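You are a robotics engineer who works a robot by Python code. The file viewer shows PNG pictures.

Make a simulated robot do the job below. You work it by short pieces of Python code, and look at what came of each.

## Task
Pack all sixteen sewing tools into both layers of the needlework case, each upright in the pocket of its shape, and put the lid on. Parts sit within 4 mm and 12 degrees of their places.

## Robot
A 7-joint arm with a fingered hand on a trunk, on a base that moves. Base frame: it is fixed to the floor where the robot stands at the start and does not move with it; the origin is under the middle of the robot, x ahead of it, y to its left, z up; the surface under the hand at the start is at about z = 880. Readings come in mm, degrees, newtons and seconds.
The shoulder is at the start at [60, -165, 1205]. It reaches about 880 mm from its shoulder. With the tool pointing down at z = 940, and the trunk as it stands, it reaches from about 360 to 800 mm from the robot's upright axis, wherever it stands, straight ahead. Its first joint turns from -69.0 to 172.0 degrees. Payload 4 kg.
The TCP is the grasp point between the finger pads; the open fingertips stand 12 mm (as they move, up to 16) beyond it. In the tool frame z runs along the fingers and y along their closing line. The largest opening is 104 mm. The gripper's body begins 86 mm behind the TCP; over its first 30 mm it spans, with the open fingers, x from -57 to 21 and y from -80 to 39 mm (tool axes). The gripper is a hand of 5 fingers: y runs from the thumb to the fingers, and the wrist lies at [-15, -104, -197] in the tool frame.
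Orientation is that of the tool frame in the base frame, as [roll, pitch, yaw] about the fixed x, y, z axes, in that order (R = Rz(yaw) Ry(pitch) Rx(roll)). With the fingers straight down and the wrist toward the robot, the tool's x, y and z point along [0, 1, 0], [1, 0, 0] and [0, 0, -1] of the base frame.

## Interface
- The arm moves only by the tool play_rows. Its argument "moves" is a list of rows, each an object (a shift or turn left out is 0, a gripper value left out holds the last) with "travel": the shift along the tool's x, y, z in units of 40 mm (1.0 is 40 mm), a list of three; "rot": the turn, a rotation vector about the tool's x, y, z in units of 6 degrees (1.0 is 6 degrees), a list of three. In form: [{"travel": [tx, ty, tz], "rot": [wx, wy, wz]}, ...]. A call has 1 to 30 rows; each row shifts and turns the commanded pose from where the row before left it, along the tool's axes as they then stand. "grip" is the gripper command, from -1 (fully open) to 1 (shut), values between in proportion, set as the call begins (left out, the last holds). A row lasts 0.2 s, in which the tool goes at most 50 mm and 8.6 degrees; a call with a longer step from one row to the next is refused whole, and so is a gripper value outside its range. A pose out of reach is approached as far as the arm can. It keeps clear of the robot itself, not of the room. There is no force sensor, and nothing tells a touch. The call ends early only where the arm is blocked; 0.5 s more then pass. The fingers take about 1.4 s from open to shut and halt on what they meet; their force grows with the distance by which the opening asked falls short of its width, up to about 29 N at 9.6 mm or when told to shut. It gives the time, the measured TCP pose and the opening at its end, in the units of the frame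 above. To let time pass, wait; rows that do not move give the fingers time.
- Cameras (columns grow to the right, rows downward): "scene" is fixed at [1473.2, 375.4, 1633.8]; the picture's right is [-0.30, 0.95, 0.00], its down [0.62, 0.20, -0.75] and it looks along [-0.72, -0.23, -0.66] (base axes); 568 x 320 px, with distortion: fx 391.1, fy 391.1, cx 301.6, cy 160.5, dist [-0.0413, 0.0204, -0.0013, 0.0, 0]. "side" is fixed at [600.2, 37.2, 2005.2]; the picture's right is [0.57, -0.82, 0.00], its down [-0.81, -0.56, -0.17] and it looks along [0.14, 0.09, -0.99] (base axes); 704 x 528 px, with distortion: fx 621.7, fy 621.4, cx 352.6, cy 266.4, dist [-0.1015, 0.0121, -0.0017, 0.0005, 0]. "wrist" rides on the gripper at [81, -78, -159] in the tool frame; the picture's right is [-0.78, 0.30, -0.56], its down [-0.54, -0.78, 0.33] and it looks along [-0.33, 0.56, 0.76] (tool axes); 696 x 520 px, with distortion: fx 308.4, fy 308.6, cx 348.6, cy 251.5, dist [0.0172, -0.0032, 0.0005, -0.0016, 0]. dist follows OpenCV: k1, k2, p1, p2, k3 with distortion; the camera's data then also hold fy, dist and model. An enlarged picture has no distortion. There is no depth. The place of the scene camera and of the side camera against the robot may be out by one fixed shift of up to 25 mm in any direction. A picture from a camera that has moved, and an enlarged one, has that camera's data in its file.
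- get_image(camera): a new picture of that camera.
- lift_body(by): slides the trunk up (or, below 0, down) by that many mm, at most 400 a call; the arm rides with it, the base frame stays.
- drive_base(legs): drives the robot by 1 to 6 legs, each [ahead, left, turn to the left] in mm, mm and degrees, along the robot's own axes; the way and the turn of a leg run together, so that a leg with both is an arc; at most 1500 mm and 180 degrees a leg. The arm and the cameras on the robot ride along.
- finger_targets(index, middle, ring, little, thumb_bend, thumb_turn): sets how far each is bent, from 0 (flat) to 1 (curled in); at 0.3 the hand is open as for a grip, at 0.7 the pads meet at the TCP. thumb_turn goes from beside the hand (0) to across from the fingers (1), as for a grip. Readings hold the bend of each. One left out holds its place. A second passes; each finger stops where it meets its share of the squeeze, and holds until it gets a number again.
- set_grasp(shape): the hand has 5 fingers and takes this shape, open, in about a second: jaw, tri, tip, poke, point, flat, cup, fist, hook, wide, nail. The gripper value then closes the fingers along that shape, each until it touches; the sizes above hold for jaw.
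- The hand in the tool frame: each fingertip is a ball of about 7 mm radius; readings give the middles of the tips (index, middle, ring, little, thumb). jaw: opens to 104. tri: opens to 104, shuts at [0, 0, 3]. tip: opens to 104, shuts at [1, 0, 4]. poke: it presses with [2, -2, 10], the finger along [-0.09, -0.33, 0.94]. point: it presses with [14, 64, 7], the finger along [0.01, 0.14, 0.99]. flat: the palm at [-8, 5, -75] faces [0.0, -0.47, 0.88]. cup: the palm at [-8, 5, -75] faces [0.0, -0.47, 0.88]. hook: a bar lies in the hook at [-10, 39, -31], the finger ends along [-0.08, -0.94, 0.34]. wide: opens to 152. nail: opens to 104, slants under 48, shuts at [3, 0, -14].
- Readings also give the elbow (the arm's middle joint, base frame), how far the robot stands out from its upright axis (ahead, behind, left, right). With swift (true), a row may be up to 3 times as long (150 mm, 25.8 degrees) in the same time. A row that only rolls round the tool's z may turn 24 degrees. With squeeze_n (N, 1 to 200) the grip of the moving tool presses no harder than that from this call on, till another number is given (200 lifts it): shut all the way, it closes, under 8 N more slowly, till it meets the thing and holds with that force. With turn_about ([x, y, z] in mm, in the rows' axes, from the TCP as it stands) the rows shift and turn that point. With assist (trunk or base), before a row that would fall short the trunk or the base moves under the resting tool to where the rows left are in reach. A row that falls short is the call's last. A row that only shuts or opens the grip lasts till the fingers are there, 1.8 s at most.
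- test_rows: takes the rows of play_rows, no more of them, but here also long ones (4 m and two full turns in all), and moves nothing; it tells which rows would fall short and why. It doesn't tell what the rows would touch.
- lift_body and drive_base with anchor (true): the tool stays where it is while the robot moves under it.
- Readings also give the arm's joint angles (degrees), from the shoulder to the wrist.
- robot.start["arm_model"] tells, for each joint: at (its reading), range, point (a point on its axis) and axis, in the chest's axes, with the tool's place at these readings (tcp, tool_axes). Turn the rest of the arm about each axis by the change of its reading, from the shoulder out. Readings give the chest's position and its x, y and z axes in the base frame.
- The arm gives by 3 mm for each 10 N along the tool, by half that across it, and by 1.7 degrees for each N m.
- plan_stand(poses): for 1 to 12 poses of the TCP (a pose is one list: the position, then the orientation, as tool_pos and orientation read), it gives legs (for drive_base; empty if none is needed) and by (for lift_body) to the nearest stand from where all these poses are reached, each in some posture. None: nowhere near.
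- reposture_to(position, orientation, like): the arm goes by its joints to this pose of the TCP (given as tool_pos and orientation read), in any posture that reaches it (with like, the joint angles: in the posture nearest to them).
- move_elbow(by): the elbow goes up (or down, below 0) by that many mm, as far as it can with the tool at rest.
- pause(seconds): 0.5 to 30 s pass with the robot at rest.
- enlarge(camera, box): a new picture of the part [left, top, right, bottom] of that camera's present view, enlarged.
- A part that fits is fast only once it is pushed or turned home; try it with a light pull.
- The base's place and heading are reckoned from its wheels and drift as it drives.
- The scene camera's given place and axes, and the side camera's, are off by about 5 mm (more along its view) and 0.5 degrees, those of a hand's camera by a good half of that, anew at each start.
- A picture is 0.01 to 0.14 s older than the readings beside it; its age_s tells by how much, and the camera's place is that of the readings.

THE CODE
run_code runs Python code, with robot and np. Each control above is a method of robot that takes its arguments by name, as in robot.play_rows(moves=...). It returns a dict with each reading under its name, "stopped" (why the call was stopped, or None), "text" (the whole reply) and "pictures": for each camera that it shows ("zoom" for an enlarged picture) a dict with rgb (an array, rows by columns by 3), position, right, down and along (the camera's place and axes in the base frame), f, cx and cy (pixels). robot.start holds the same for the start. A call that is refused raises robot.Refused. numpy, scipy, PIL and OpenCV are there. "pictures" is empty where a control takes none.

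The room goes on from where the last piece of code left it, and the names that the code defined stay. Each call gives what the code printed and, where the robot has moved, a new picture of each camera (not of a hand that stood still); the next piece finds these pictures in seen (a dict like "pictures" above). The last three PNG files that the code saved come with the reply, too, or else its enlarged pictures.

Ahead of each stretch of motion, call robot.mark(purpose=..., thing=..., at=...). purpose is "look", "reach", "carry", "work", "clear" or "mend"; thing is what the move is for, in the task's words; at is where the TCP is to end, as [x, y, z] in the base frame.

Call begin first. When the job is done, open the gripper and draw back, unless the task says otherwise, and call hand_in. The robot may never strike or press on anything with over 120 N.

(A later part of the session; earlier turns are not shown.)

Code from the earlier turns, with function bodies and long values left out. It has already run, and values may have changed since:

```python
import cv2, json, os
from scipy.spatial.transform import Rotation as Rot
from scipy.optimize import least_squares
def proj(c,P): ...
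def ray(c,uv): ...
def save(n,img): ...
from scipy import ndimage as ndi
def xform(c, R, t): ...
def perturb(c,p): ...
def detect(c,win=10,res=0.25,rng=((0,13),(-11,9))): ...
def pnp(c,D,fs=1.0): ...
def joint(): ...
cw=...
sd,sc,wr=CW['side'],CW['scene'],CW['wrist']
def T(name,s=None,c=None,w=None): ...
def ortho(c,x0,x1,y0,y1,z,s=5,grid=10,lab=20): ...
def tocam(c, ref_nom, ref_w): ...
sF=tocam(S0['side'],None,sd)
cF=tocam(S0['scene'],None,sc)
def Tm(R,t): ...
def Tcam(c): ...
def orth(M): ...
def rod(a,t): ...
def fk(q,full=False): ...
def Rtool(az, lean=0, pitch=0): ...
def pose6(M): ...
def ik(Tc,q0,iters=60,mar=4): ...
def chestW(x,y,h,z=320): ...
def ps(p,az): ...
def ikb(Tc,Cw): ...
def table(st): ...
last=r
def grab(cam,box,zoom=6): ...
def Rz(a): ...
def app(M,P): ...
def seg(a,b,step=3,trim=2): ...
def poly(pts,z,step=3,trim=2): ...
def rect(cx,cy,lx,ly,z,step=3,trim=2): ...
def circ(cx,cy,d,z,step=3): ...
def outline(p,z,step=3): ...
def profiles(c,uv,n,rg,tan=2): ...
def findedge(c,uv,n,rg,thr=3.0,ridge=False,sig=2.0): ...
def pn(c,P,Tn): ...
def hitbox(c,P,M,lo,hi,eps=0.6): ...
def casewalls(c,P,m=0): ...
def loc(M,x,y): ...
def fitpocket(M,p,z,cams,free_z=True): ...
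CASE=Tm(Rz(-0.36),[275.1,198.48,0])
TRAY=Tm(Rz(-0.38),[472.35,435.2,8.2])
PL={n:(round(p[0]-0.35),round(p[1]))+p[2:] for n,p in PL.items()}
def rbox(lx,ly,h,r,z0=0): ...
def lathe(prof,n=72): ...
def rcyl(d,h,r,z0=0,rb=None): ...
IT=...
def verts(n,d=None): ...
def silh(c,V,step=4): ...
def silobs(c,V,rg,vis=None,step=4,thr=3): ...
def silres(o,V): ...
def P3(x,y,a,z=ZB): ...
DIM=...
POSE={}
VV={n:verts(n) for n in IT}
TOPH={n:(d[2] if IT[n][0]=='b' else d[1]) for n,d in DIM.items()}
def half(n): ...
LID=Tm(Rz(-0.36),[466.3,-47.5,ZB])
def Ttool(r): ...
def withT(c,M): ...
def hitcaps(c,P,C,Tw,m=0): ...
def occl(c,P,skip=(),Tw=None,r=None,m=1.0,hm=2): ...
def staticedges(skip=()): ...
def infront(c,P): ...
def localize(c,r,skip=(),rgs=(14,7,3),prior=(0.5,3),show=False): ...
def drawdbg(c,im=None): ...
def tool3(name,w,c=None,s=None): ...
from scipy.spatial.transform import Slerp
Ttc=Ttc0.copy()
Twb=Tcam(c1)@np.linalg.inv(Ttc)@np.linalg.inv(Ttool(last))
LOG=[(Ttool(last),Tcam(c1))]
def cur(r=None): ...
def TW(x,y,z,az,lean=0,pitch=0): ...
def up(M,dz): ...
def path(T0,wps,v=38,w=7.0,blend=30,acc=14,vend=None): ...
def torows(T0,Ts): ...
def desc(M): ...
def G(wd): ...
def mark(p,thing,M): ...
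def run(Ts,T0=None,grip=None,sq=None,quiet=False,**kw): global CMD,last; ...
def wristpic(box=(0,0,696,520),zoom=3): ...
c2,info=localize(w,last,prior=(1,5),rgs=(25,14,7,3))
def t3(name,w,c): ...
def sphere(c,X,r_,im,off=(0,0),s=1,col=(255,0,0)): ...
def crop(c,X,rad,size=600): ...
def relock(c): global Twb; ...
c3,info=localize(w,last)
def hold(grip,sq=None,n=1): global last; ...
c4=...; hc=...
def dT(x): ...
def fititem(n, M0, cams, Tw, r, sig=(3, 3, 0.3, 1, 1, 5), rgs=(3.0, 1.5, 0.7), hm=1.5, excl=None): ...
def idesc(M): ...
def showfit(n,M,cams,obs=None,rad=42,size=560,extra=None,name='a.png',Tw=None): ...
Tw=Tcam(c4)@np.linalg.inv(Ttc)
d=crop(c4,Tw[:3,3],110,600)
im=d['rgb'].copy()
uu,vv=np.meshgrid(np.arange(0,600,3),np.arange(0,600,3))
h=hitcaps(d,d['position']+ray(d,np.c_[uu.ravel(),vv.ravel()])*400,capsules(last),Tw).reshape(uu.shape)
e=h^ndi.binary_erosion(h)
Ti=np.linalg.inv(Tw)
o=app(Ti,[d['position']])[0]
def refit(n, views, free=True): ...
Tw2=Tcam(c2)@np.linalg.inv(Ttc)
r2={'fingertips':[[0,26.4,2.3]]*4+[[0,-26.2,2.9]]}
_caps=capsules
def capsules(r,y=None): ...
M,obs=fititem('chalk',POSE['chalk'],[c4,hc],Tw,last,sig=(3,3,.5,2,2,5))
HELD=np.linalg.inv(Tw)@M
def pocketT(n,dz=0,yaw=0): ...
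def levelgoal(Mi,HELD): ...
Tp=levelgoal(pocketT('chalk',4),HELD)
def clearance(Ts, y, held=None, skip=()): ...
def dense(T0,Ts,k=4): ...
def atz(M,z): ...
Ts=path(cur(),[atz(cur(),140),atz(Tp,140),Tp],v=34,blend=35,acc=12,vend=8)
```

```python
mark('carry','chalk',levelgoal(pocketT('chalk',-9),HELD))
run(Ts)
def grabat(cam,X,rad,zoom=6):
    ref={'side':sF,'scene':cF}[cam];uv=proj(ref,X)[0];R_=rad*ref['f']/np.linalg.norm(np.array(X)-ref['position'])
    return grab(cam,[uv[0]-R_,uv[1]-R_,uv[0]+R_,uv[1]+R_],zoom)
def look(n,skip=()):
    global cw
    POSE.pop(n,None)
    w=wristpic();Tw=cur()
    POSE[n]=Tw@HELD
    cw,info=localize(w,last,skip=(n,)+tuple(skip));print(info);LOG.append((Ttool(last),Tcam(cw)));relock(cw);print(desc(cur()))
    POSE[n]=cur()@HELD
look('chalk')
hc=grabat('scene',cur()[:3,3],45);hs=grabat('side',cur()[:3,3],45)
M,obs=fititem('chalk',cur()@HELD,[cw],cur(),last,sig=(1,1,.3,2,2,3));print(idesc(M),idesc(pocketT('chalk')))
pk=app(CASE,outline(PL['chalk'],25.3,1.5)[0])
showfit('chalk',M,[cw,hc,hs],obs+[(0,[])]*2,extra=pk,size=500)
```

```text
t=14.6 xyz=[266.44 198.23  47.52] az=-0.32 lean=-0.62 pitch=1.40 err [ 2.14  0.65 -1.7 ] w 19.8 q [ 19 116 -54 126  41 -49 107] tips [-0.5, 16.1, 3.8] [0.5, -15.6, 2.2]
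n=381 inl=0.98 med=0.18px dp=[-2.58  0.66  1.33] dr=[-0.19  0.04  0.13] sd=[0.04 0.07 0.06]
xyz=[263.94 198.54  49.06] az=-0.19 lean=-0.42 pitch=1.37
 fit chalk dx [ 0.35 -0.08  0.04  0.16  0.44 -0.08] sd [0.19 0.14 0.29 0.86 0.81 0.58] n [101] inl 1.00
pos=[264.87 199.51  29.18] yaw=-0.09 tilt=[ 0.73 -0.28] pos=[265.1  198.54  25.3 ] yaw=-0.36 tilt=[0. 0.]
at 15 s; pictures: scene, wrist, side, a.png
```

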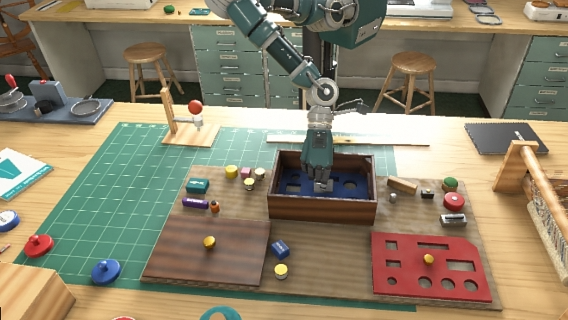

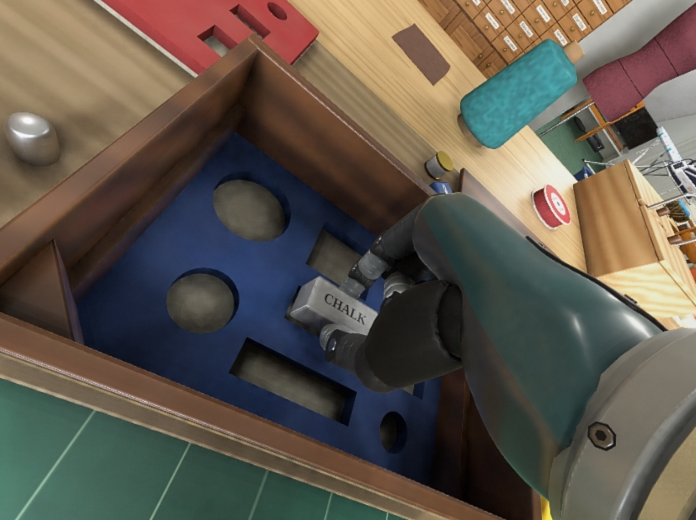

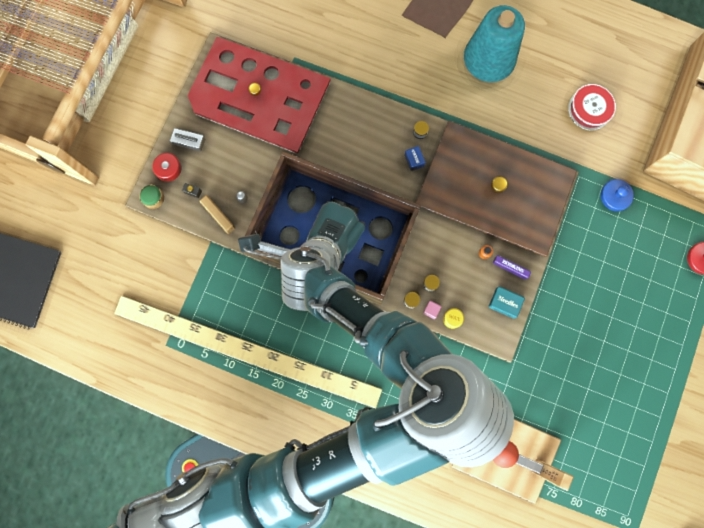

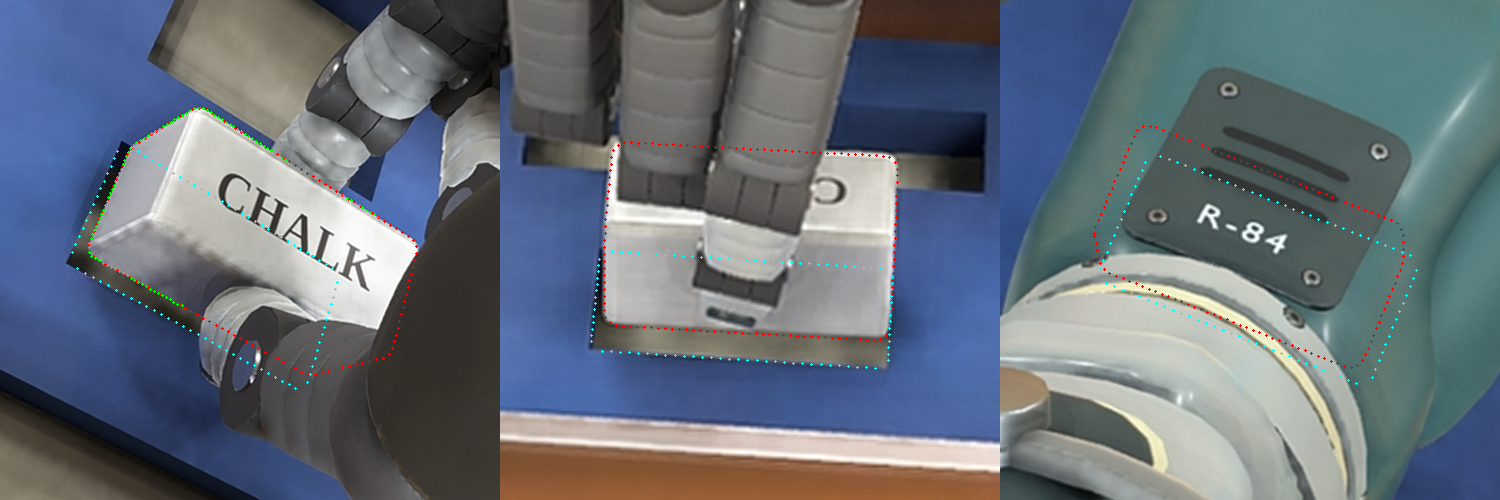

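```python
EST=cur()
def cur(r=None): return EST.copy()
def relock(c):
    global Twb,EST
    EST=Tcam(c)@np.linalg.inv(Ttc);Twb=EST@np.linalg.inv(Ttool(last))
def run(Ts,grip=None,sq=None,**kw):
    global last,EST
    rows=torows(EST,Ts)
    for i in range(0,len(rows),30):
        a=dict(moves=rows[i:i+30],**kw)
        if grip is not None and i==0:a['grip']=grip
        if sq is not None and i==0:a['squeeze_n']=sq
        last=robot.play_rows(**a)
        if last['stopped']: print('STOPPED',last['stopped']);break
    rd=Twb@Ttool(last);e=rd[:3,3]-Ts[-1][:3,3]
    EST=Ts[-1].copy() if (not last['stopped'] and np.linalg.norm(e)<7) else rd
    print('t=%.1f'%last['t'],'goal',desc(Ts[-1]),'read-goal',e.round(1),'w',last['gripper_width'],'q',np.round(last['joint angles']).astype(int),'tips',last['fingertips'][0],last['fingertips'][4])
    if last['stopped'] or np.linalg.norm(e)>=7: raise RuntimeError('move fell short')
def hold(grip,sq=None,n=1):
    global last
    a=dict(moves=[{'travel':[0,0,0],'rot':[0,0,0]}]*n,grip=grip)
    if sq is not None:a['squeeze_n']=sq
    last=robot.play_rows(**a);print('t=%.1f'%last['t'],last['stopped'],'w',last['gripper_width'],'tips',last['fingertips'][0],last['fingertips'][4])
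M,obs=fititem('chalk',M,[cw,hc],cur(),last,sig=(1,1,.5,2,2,3));print(idesc(M))
HELD=np.linalg.inv(cur())@M
Ta=levelgoal(pocketT('chalk',2),HELD);Tb=levelgoal(pocketT('chalk',-8),HELD)
run([Ta,up(Ta,-2),up(Ta,-5),up(Ta,-8),Tb])
look('chalk');hc=grabat('scene',cur()[:3,3],45)
M,obs=fititem('chalk',cur()@HELD,[cw,hc],cur(),last,sig=(1,1,1,2,2,3));print(idesc(M))
showfit('chalk',M,[cw,hc],obs,extra=pk,size=500)
```

```text
fit chalk dx [-0.3  -0.01  0.44  0.38 -0.02 -0.14] sd [0.1  0.08 0.12 0.42 0.81 0.35] n [103, 110] inl 1.00
pos=[264.58 199.6   29.62] yaw=-0.23 tilt=[ 0.71 -0.67]
t=15.8 goal xyz=[264.22 197.71  36.74] az=-0.30 lean=0.24 pitch=2.08 read-goal [-1.7 -1.   1.7] w 19.8 q [ 19 114 -55 126  38 -51 109] tips [-0.5, 16.1, 3.8] [1.5, -15.6, 2.1]
n=330 inl=0.97 med=0.21px dp=[-0.44 -0.84  2.9 ] dr=[-0.02 -0.05 -0.1 ] sd=[0.05 0.07 0.06]
xyz=[263.76 196.68  39.74] az=-0.40 lean=0.26 pitch=2.13
 fit chalk dx [-0.17 -0.34  0.65 -2.74  0.36  5.23] sd [0.26 0.18 0.44 1.19 1.91 0.78] n [46, 52] inl 0.69
pos=[264.42 196.44  20.96] yaw=4.76 tilt=[0.2  2.76]
at 16 s; pictures: scene, wrist, side, a.png
```

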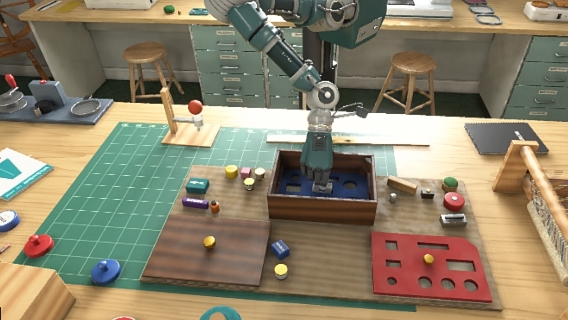

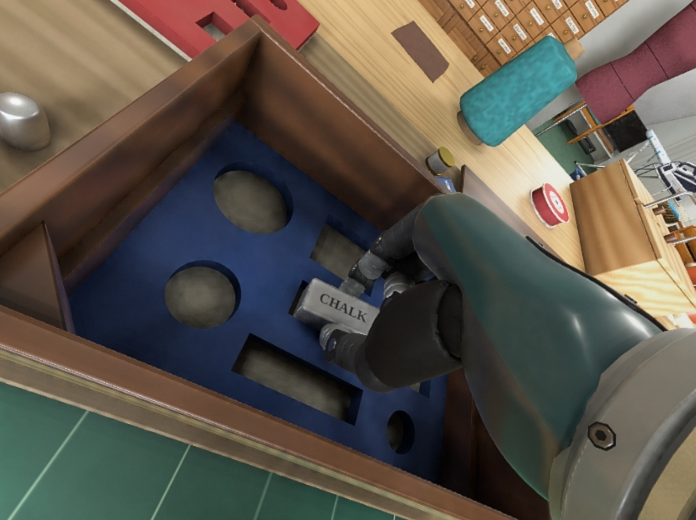

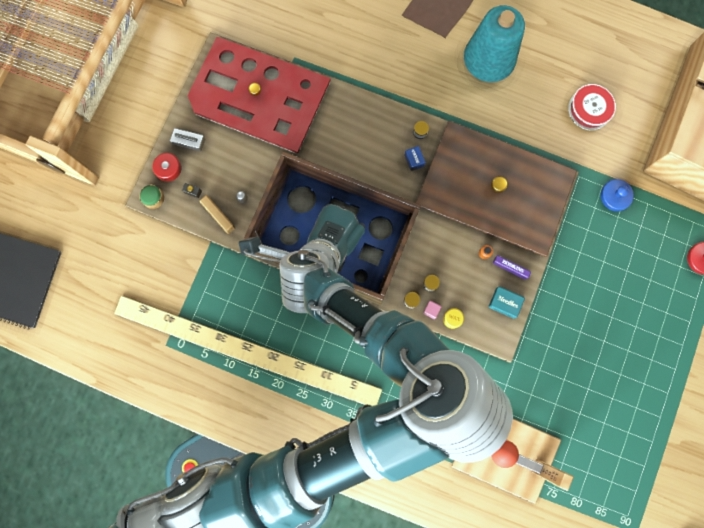

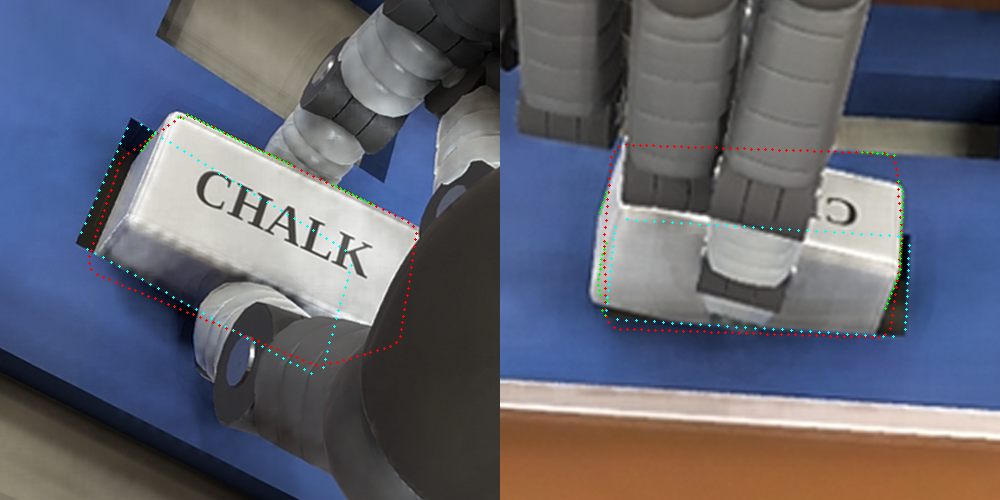

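```python
piv=Tm(np.eye(3),[0,0,17.])
M1=cur()@HELD@piv@dT(np.array([0,0,0,-11,0,3.]))@np.linalg.inv(piv)
def insertvis(c,Q): return np.zeros(len(Q),bool)
for it in range(2): M1,obs=fititem('chalk',M1,[cw,hc],cur(),last,sig=(2,2,2,8,4,5))
print(idesc(M1));print(np.linalg.inv(cur())@M1)
print(app(M1,[[0,-24,0],[0,24,0],[0,0,0]]))
showfit('chalk',M1,[cw,hc],obs,extra=pk,size=500)
```

```text
fit chalk dx [ 0.13 -0.14  0.11 -1.91  0.62 -3.12] sd [0.11 0.11 0.23 0.56 3.32 0.4 ] n [48, 71] inl 1.00
 fit chalk dx [ 0.    0.   -0.02  0.    0.38 -0.01] sd [0.11 0.11 0.23 0.53 3.32 0.42] n [46, 71] inl 1.00
pos=[264.6  193.66  20.83] yaw=-0.76 tilt=[ 0.73 12.82]
[[-0.01  0.98  0.22 -2.93]
 [ 1.   -0.    0.05  0.16]
 [ 0.05  0.22 -0.97 18.94]
 [ 0.    0.    0.    1.  ]]
[[264.35 170.27  26.21]
 [264.86 217.05  15.46]
 [264.6  193.66  20.83]]
at 16 s; pictures: a.png
```

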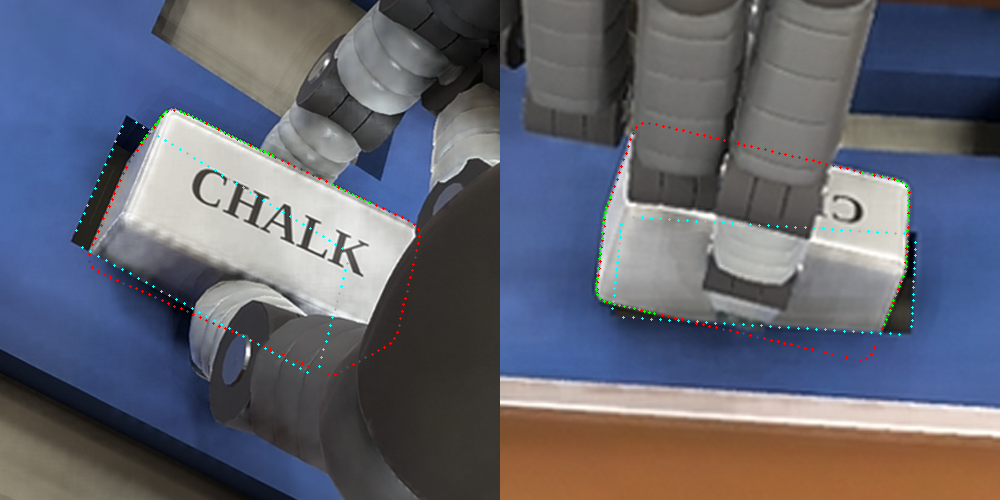

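```python
HELD=np.linalg.inv(cur())@M1
EST=atz(EST,37.0)
Ta=levelgoal(pocketT('chalk',2),HELD);print(desc(Ta))
mark('mend','chalk',Ta)
Ts=path(cur(),[up(cur(),7),Ta],v=12,w=4,blend=2,acc=6)
print(len(Ts),clearance(Ts,16,None,('chalk',)))
run(Ts+[Ta]*2)
look('chalk');hc=grabat('scene',cur()[:3,3],45)
M,obs=fititem('chalk',cur()@HELD,[cw,hc],cur(),last,sig=(2,2,2,4,4,3));print(idesc(M),idesc(pocketT('chalk')))
showfit('chalk',M,[cw,hc],obs,extra=pk,size=500)
```

```text
xyz=[264.03 197.25  46.39] az=-0.62 lean=-12.69 pitch=2.71
6 {'wall': 15.1}
t=18.1 goal xyz=[264.03 197.25  46.39] az=-0.62 lean=-12.69 pitch=2.71 read-goal [0.  0.6 0.4] w 19.2 q [ 28 118 -68 126  28 -36 121] tips [-0.4, 14.7, 3.6] [0.3, -15.8, 3.6]
n=480 inl=0.98 med=0.21px dp=[-0.09  1.23  0.09] dr=[-0.08 -0.27 -0.36] sd=[0.04 0.05 0.05]
xyz=[264.42 197.72  46.92] az=-0.97 lean=-12.61 pitch=2.98
 fit chalk dx [-0.26  0.52 -0.15  8.98 -1.48  0.08] sd [0.09 0.08 0.12 0.42 0.8  0.33] n [99, 118] inl 1.00
pos=[265.75 201.85  27.87] yaw=-0.75 tilt=[-1.84 -8.84] pos=[265.1  198.54  25.3 ] yaw=-0.36 tilt=[0. 0.]
at 18 s; pictures: scene, wrist, side, a.png
```

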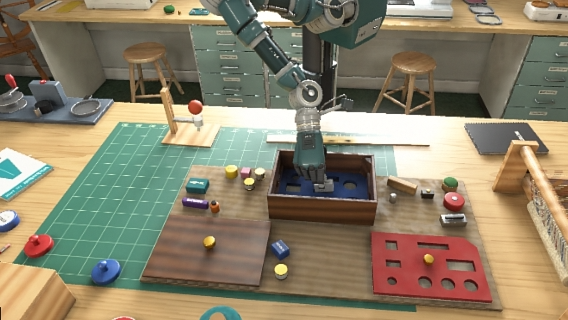

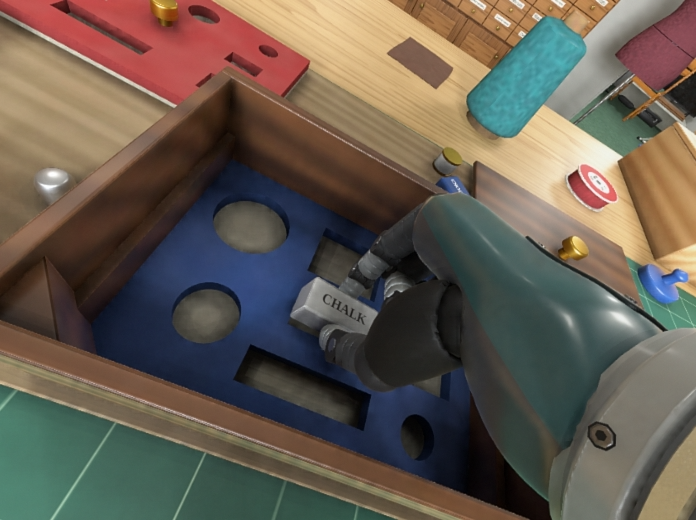

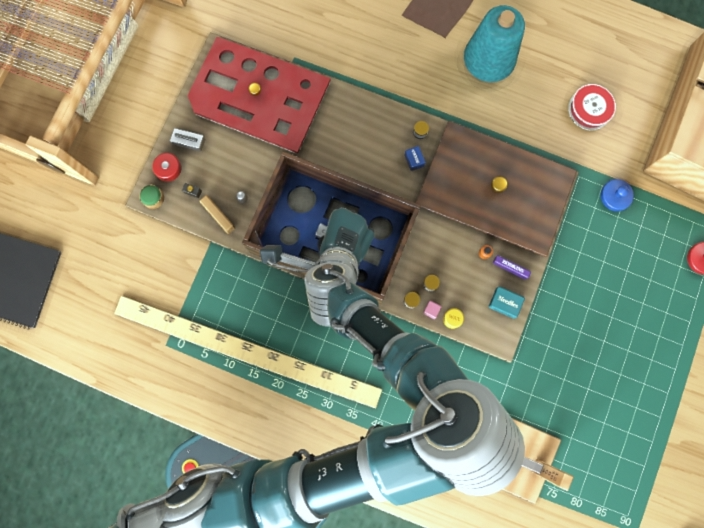

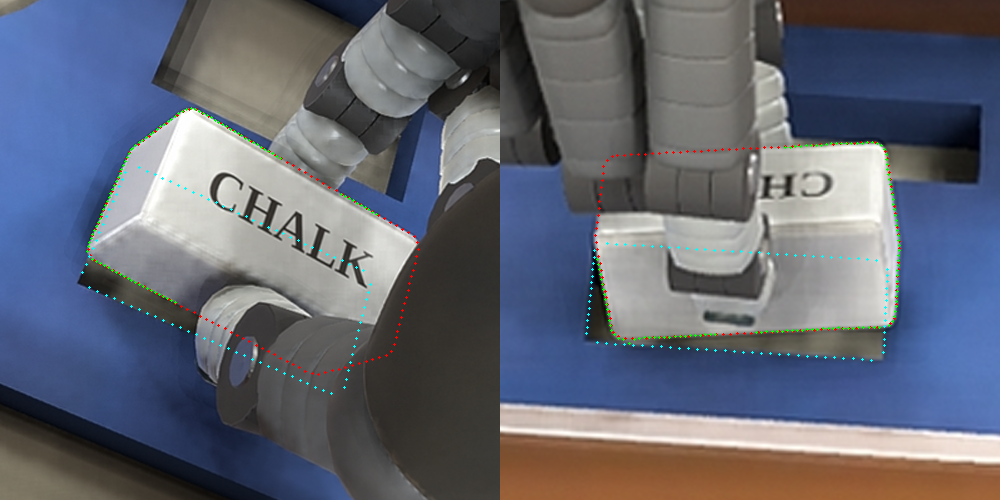

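```python
HELD=np.linalg.inv(cur())@M
Ta=levelgoal(pocketT('chalk',2),HELD);print(desc(Ta))
run(path(cur(),[Ta],v=12,w=4,acc=6)+[Ta]*2)
look('chalk');hc=grabat('scene',cur()[:3,3],45)
M,obs=fititem('chalk',cur()@HELD,[cw,hc],cur(),last,sig=(2,2,2,4,4,3));print(idesc(M),idesc(pocketT('chalk')))
showfit('chalk',M,[cw,hc],obs,extra=pk,size=400)
```

```text
xyz=[264.4  197.41  46.79] az=-0.39 lean=-3.71 pitch=1.25
t=19.8 goal xyz=[264.4  197.41  46.79] az=-0.39 lean=-3.71 pitch=1.25 read-goal [ 0.1 -0.9  1.2] w 19.2 q [ 19 117 -57 126  39 -44 111] tips [-0.4, 14.7, 3.6] [0.3, -15.8, 3.6]
n=377 inl=0.98 med=0.19px dp=[ 0.51 -0.43  0.1 ] dr=[0.1  0.16 0.09] sd=[0.05 0.07 0.05]
xyz=[264.57 197.4   46.55] az=-0.30 lean=-3.81 pitch=1.09
 fit chalk dx [-0.   -0.14 -0.05  0.45  0.11 -0.18] sd [0.1  0.1  0.12 0.44 0.85 0.35] n [99, 110] inl 1.00
pos=[265.18 198.55  27.01] yaw=-0.44 tilt=[ 0.27 -0.55] pos=[265.1  198.54  25.3 ] yaw=-0.36 tilt=[0. 0.]
at 20 s; pictures: scene, wrist, side, a.png
```

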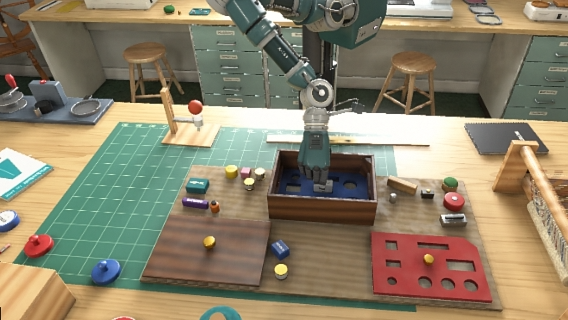

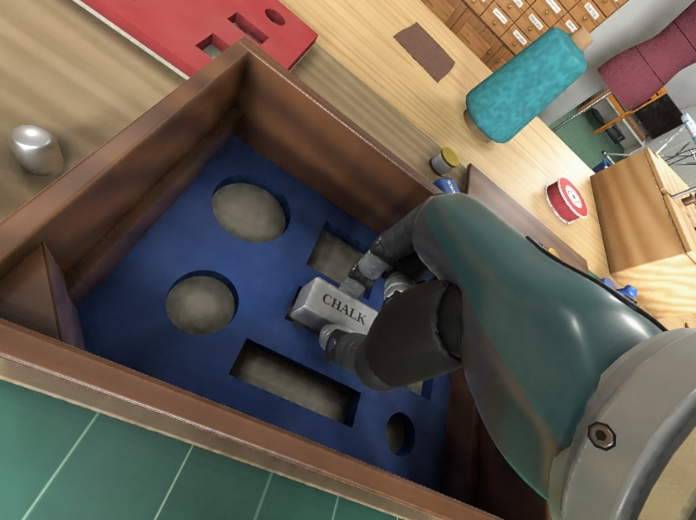

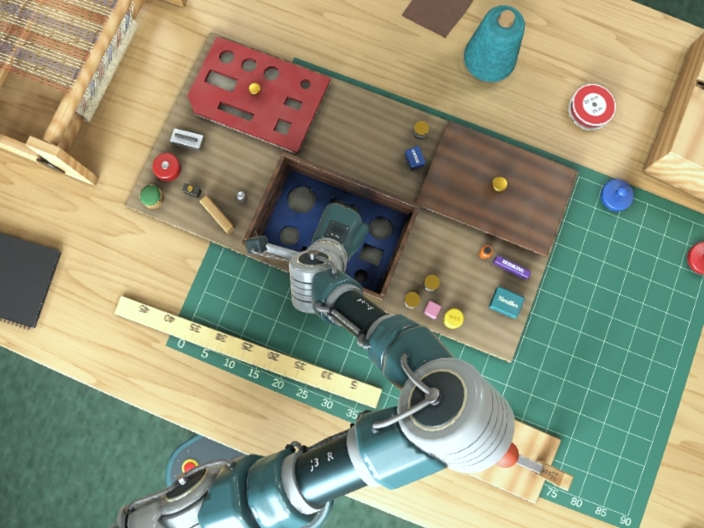

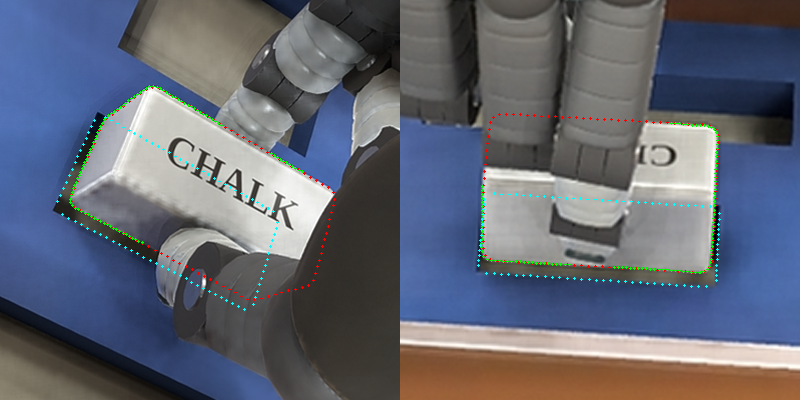

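```python
HELD=np.linalg.inv(cur())@M
mark('carry','chalk',up(cur(),-10))
T0_=cur();run([up(T0_,-1.5),up(T0_,-3.2),up(T0_,-4.5)])
look('chalk');hc=grabat('scene',cur()[:3,3],45)
M,obs=fititem('chalk',cur()@HELD,[cw,hc],cur(),last,sig=(2,2,2,4,4,3));print(idesc(M),idesc(pocketT('chalk')))
showfit('chalk',M,[cw,hc],obs,extra=pk,size=400)
```

```text
t=20.8 goal xyz=[264.57 197.4   42.05] az=-0.30 lean=-3.81 pitch=1.09 read-goal [ 0.3  0.9 -0.1] w 19.2 q [ 19 117 -57 126  38 -44 112] tips [-0.4, 14.7, 3.6] [0.3, -15.8, 3.6]
n=361 inl=0.94 med=0.21px dp=[-0.58  0.3   0.22] dr=[0.07 0.01 0.01] sd=[0.04 0.07 0.05]
xyz=[263.99 197.89  42.18] az=-0.29 lean=-3.88 pitch=1.09
 fit chalk dx [ 0.18  0.04 -0.22 -0.26 -0.77  0.09] sd [0.17 0.1  0.31 0.68 2.41 0.52] n [51, 63] inl 1.00
pos=[264.98 199.04  22.43] yaw=-0.35 tilt=[-0.5  -0.35] pos=[265.1  198.54  25.3 ] yaw=-0.36 tilt=[0. 0.]
at 21 s; pictures: scene, wrist, side, a.png
```

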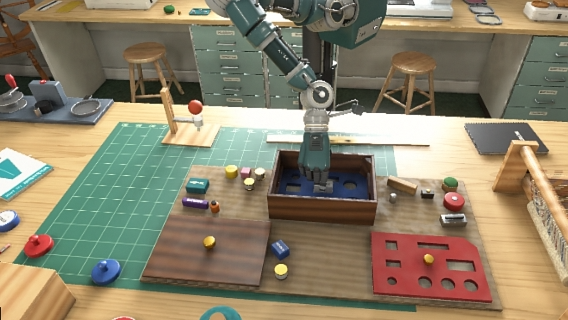

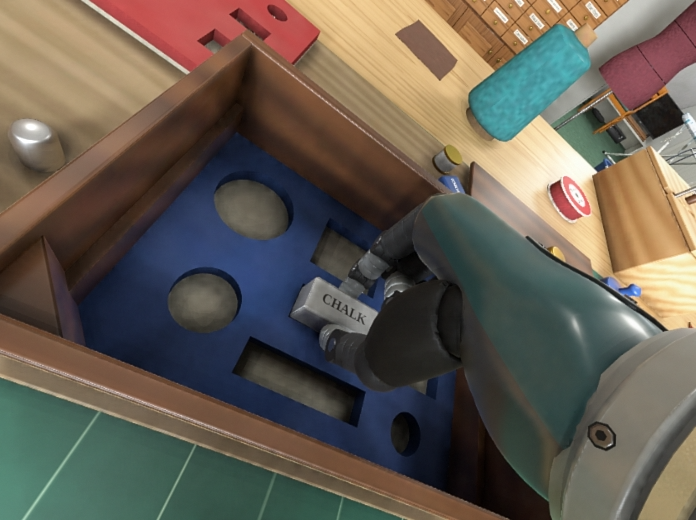

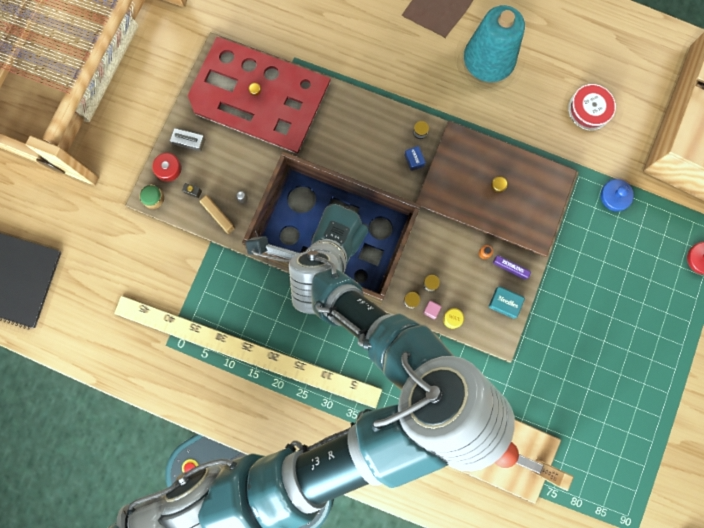

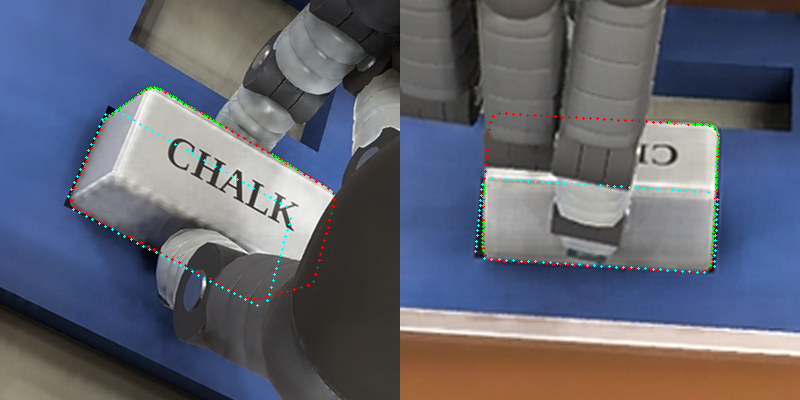

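```python
T0_=cur();T1_=up(T0_,-5.6);T1_[1,3]-=0.3
run([up(T0_,-3),T1_])
mark('clear','chalk',up(cur(),100))
hold(G(32))
POSE['chalk']=pocketT('chalk',-10)
WID=lambda n,ax=0:(DIM[n][ax] if IT[n][0]=='b' else DIM[n][0])
keep=dict(POSE)
for n in PL:
    if n=='chalk':continue
    for m in PL: POSE[m]=pocketT(m,-10)
    res=[]
    for az in ([0,90,-90] if IT[n][0]=='b' else range(-60,151,15)):
        for lean in (-25,-20,-15,-10,0,10,15,20,25,30):
            wd=WID(n,0 if az==0 else 1);p=pocketT(n)[:3,3]
            Tq=TW(p[0],p[1],37.5,az,lean)
            cl=clearance([up(Tq,z) for z in (0,8,16,25,35,45,55)],wd/2+7+3.5,None,(n,))
            wl=min(cl.get('wall',20),cl.get('block',20));oth=min([v for k_,v in cl.items() if k_ not in('wall','block')]+[20])
            res.append((round(min(wl,8)-abs(lean)*.06+min(oth,3)*.5,1),az,lean,cl))
    res.sort(key=lambda a:-a[0]);print(n)
    for r_ in res[:5]:print('  ',r_)
POSE.update(keep)
```

```text
t=21.4 goal xyz=[263.99 197.59  36.58] az=-0.29 lean=-3.88 pitch=1.09 read-goal [ 0.7 -0.8 -0.6] w 19.2 q [ 19 116 -58 125  37 -44 112] tips [-0.4, 14.7, 3.6] [0.3, -15.8, 3.6]
t=23.0 None w 32.9 tips [-0.1, 22.8, 4.2] [-0.4, -24.7, 3.1]
tape
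   (4.8, 135, 20, {'wall': 4.5, 'needles': 13.6})
   (4.6, -45, -15, {'wall': 4.0, 'needles': 14.8})
   (4.4, 135, 25, {'wall': 4.4, 'needles': 12.2})
   (4.3, -45, -20, {'wall': 4.0, 'needles': 14.1, 'chalk': 16.4})
   (4.2, -45, -10, {'wall': 3.3, 'needles': 15.5})
needles
   (9.5, -90, 0, {'tape': 5.7, 'cushion': 7.1})
   (8.9, -90, -10, {'tape': 5.6, 'cushion': 7.1})
   (8.9, -90, 10, {'tape': 5.7, 'cushion': 7.1, 'wall': 11.0})
   (8.6, -90, -15, {'tape': 5.5, 'cushion': 7.1, 'chalk': 16.6})
   (8.3, -90, -20, {'tape': 5.5, 'cushion': 7.0, 'chalk': 13.2})
cushion
   (5.7, 45, 25, {'hooks': 2.6, 'wall': 5.9, 'needles': 12.9})
   (5.7, 45, 30, {'hooks': 1.8, 'wall': 6.6, 'needles': 11.9})
   (2.0, 60, 25, {'wall': 2.0, 'hooks': 8.5, 'needles': 8.7})
   (1.9, 45, 20, {'wall': 1.6, 'hooks': 3.4, 'needles': 13.6})
   (1.6, 60, 30, {'wall': 1.9, 'hooks': 6.8, 'needles': 8.1})
wax
   (8.0, 30, -25, {'wood': 5.1, 'tape': 7.5, 'wall': 8.2, 'chalk': 12.7, 'needles': 14.9})
   (7.9, 45, -10, {'wood': 1.0, 'wall': 10.3, 'tape': 16.3})
   (7.4, 45, -15, {'wood': 0.6, 'wall': 11.4, 'tape': 15.5})
   (7.3, 30, -20, {'wood': 5.9, 'wall': 7.0, 'tape': 8.2, 'chalk': 17.4})
   (6.9, 45, -20, {'wood': 0.2, 'wall': 12.0, 'tape': 13.5})
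hooks
   (3.1, 0, 25, {'cushion': -6.7, 'bottle': -5.6, 'wall': 12.3})
   (2.9, 0, 30, {'cushion': -6.7, 'bottle': -5.6, 'wall': 16.4, 'wood': 19.1})
   (2.1, 0, 20, {'cushion': -6.7, 'bottle': -5.5, 'wall': 6.7})
   (-3.1, 0, 15, {'cushion': -6.7, 'bottle': -5.3, 'wall': 1.1})
   (-6.8, -90, 0, {'wall': -8.3, 'chalk': 14.4})
wood
   (9.4, 90, 0, {'wax': 2.8, 'bottle': 7.2, 'wall': 9.5})
   (8.9, 90, -10, {'wax': 3.0, 'bottle': 7.2, 'wall': 18.8, 'chalk': 19.6})
   (8.5, 90, -15, {'wax': 2.9, 'bottle': 7.2, 'chalk': 16.5, 'wall': 19.1})
   (8.2, 90, -20, {'wax': 2.7, 'bottle': 7.1, 'chalk': 13.2, 'wall': 18.9, 'hooks': 19.8})
   (7.8, 90, -25, {'wax': 2.6, 'bottle': 7.1, 'chalk': 9.7, 'needles': 15.8, 'wall': 18.6, 'hooks': 19.3})
bottle
   (4.6, -60, 25, {'hooks': 2.7, 'wood': 2.8, 'wall': 4.7})
   (4.6, -60, 30, {'wood': 1.7, 'hooks': 1.7, 'wall': 5.6})
   (4.3, 120, -25, {'wood': 3.1, 'wall': 4.3, 'hooks': 6.5, 'chalk': 12.1})
   (3.8, 120, -20, {'wall': 3.5, 'wood': 3.9, 'hooks': 7.1, 'chalk': 17.3})
   (1.7, 120, -15, {'wall': 1.1, 'wood': 4.7, 'hooks': 7.6})
at 23 s; pictures: scene, wrist, side
```

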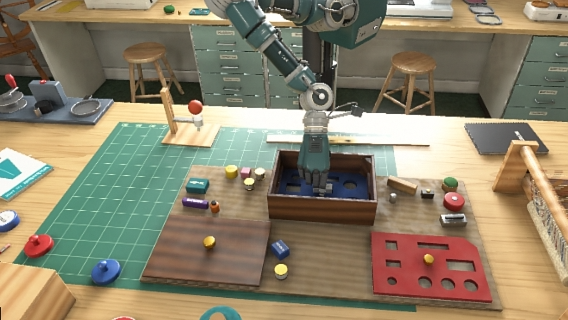

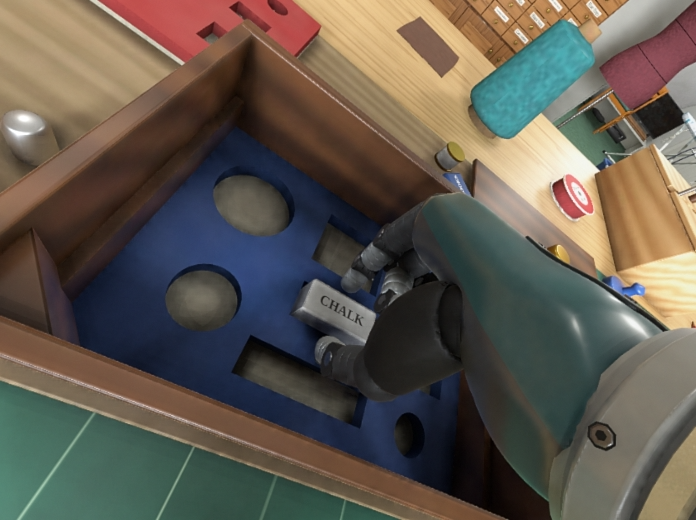

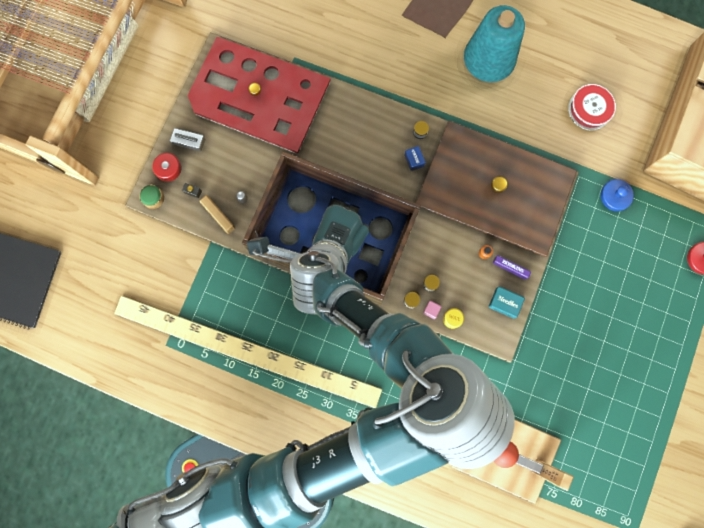

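```python
ACC=np.eye(4);LOG2=[]
_run0=run
def run(Ts,grip=None,sq=None,**kw):
    global ACC
    ACC=ACC@np.linalg.inv(EST)@Ts[-1]
    _run0(Ts,grip,sq,**kw)
INHAND=None
def look(skip=(),rgs=(14,7,3),quiet=False):
    global cw
    w=wristpic();n=INHAND;sk=tuple(skip)
    if n in IT: POSE[n]=cur()@HELD
    if n: sk+=(n,)
    e0=cur();cw,info=localize(w,last,skip=sk,rgs=rgs);relock(cw);LOG2.append((ACC.copy(),Ttool(last),Tcam(cw)))
    if not quiet: print(' look',info.split(' dp')[0],'sd'+info.split('sd')[1],desc(cur()),'shift',(cur()[:3,3]-e0[:3,3]).round(2))
    if n in IT: POSE[n]=cur()@HELD
def yawof(M): return np.degrees(np.arctan2(M[1,0],M[0,0]))
def graspT(n,az,lean,hz,dx=0,dy=0):
    p=POSE[n][:3,3];return TW(p[0],p[1],p[2]+hz,az,lean)@Tm(np.eye(3),[dx,dy,-3.])
def topath(Tg,hover,zt=140,zt2=None):
    T0_=cur();zt2=zt if zt2 is None else zt2
    return path(T0_,[atz(T0_,zt),atz(Tg,zt2),up(Tg,hover)],v=38,blend=[32,45],acc=14)
def qpred(Tq):
    C=Twb@Tm(orth(np.array(last['chest axes']).T),last['chest position']);q,e=ik(np.linalg.inv(C)@Tq,last['joint angles'],150,2);return q.round().astype(int),round(e,1)
look()
M,obs=fititem('chalk',POSE['chalk'],[cw,grabat('scene',POSE['chalk'][:3,3],45)],cur(),last,sig=(1,1,1,.5,.5,2));print(idesc(M));POSE['chalk']=M
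Tg=graspT('hooks',yawof(POSE['hooks']),25,17.5);Ts=topath(Tg,32)
print(clearance(dense(cur(),Ts),23.5),clearance([Tg],14+7+5,None,('hooks',)),qpred(Tg))
print(robot.test_rows(moves=torows(cur(),Ts+[Tg]))['text'])
```

```text
look n=378 inl=0.96 med=0.26px sd=[0.04 0.06 0.05] xyz=[264.73 196.76  36.94] az=-0.29 lean=-3.84 pitch=1.08 shift [ 0.74 -0.83  0.36]
 fit chalk dx [ 0.25 -0.83 -0.79 -0.01  0.    0.02] sd [0.14 0.12 0.24 0.45 0.5  0.44] n [63, 49] inl 1.00
pos=[265.35 197.71  14.51] yaw=-0.34 tilt=[0.   0.01]
{'chalk': 4.1, 'wall': 16.4, 'hooks': 18.9} {'lid': 5.1, 'spA': 18.1} (array([ 49,  58, -24,  41,  12, -99,  59]), np.float64(0.0))
every row is in reach
fingertips at the last pose, as now bent (base frame): [[1006.0, 121.0, 906.0], [994.0, 149.0, 957.0], [985.0, 141.0, 971.0], [979.0, 136.0, 982.0], [969.0, 149.0, 906.0]]
at 23 s; pictures: scene, wrist, side, 339_zoom.png, 340_zoom.png, 341_zoom.png
```

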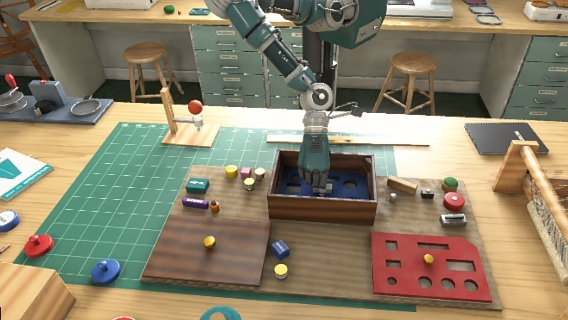

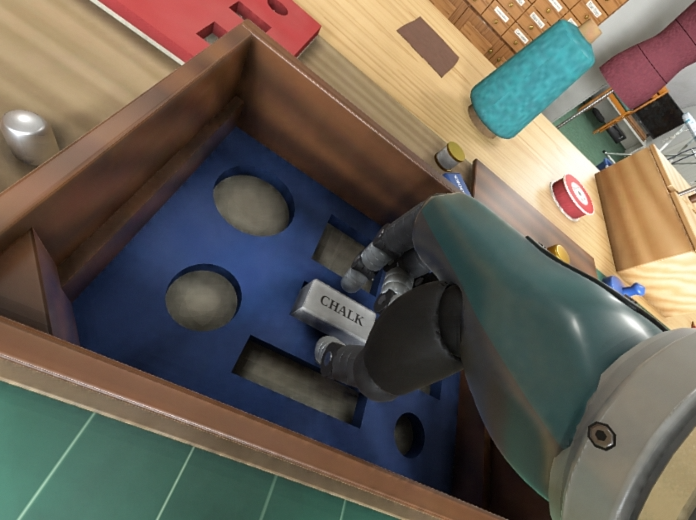

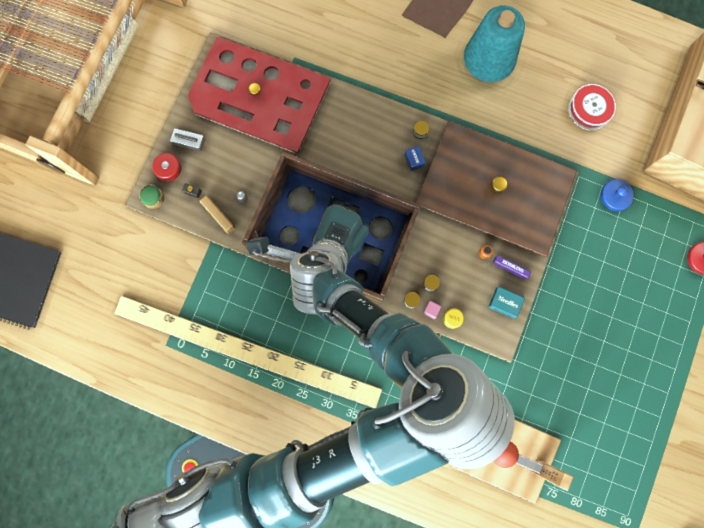

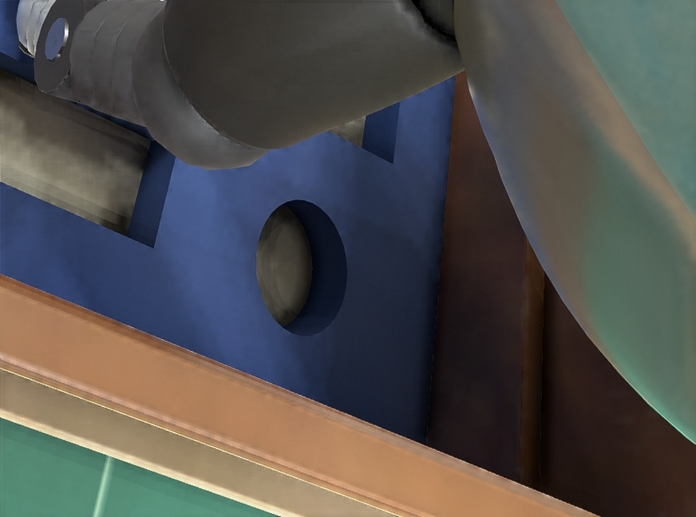

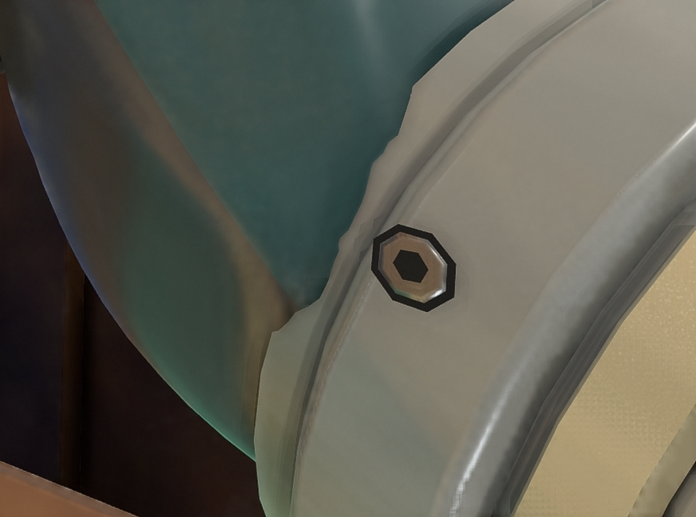

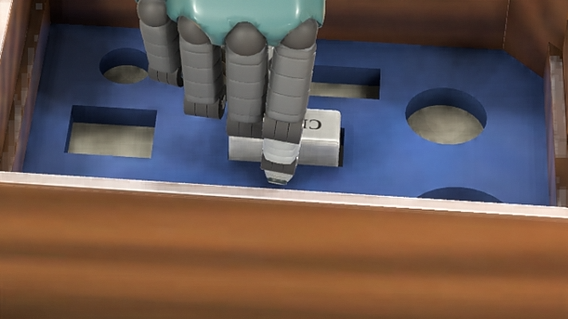

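```python
ZF=14.6
NAME={'hooks':'hooks box','needles':'needle box','wood':'wooden bar','tape':'tape measure','cushion':'pincushion','wax':'wax','bottle':'small bottle','bodkins':'bodkin case','pink':'pink block','silver':'steel tool','black':'black tool','thimble':'thimble','spA':'bobbin','spB':'bobbin','spC':'bobbin','tray':'upper tray','lid':'lid'}
def pick(n,az,lean,hz,wd,margin=5,hover=30,zt=140,zt2=None,dx=0,dy=0,sq=10,tol=(1.8,1.8),go=True,dorefit=True):
    global INHAND,HELD,obs,hc,M
    Tg=graspT(n,az,lean,hz,dx,dy);mark('reach',NAME[n],Tg)
    if go: run(topath(Tg,hover,zt,zt2))
    look(rgs=(25,12,6,3))
    if dorefit:
        refit(n,[(sd,None,None),(sc,None,None),(cw,cur(),last)]);Tg=graspT(n,az,lean,hz,dx,dy)
    print(' clearance',clearance([Tg,up(Tg,8),up(Tg,16)],wd/2+7+margin,None,(n,)))
    dw=abs(wd+2*margin-last['gripper_width'])
    Ts=path(cur(),[up(Tg,min(18,hover*.6)),Tg],v=14,acc=7,blend=8)
    if dw>25: Ts=path(cur(),[up(Tg,min(18,hover*.6)),Tg],v=7,acc=4,blend=8)
    run(Ts,grip=G(wd+2*margin) if dw>3 else None)
    look();e=(np.linalg.inv(Tg)@cur())[:3,3];print(' off in tool',e.round(2))
    if abs(e[0])>tol[0] or abs(e[1])>tol[1] or abs(e[2])>1.8:
        run([Tg,Tg]);look()
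    grip(n,sq)
def grip(n,sq=10):
    global INHAND,HELD,obs,hc,M
    hold(1,sq)
    look(skip=(n,));hc=grabat('scene',POSE[n][:3,3],45)
    rs=5 if IT[n][0]=='b' else .01
    M,obs=fititem(n,POSE[n],[cw,hc],cur(),last,sig=(3,3,.8,3,3,rs));print(idesc(M))
    INHAND=n;HELD=np.linalg.inv(cur())@M;POSE[n]=M;showfit(n,M,[cw,hc],obs,size=420)
pick('hooks',yawof(POSE['hooks']),25,17.5,28)
```

```text
t=28.0 goal xyz=[461.91 112.57  58.42] az=-47.74 lean=25.00 pitch=-0.00 read-goal [-0.6 -1.  -0.4] w 32.7 q [  55   65  -42   47   26 -102   63] tips [-0.1, 22.8, 4.2] [-0.4, -24.7, 3.1]
Traceback (most recent call last):
  File "code39", line 14, in look
    e0=cur();cw,info=localize(w,last,skip=sk,rgs=rgs);relock(cw);LOG2.append((ACC.copy(),Ttool(last),Tcam(cw)))
                     ~~~~~~~~^^^^^^^^^^^^^^^^^^^^^^^^
  File "code23", line 65, in localize
    d,ok,g=findedge(c,uv,n,rg,2.0);d2,ok2,_=findedge(c,uv,n,rg,2.0,ridge=True);kv=kind[v]==1;d[kv]=d2[kv];ok[kv]=ok2[kv]
           ~~~~~~~~^^^^^^^^^^^^^^^
  File "code21", line 23, in findedge
    s,pr=profiles(c,uv,n,rg)
         ~~~~~~~~^^^^^^^^^^^
  File "code21", line 20, in profiles
    acc=acc+cv2.remap(c['rgb'],xy[...,0],xy[...,1],cv2.INTER_LINEAR).astype(np.float32)
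            ~~~~~~~~~^^^^^^^^^^^^^^^^^^^^^^^^^^^^^^^^^^^^^^^^^^^^^^^
cv2.error: OpenCV(4.12.0) /io/opencv/modules/imgproc/src/imgwarp.cpp:1703: error: (-215:Assertion failed) !_map1.empty() in function 'remap'
at 28 s; pictures: scene, wrist, side, 358_zoom.png, 359_zoom.png, 360_zoom.png
```

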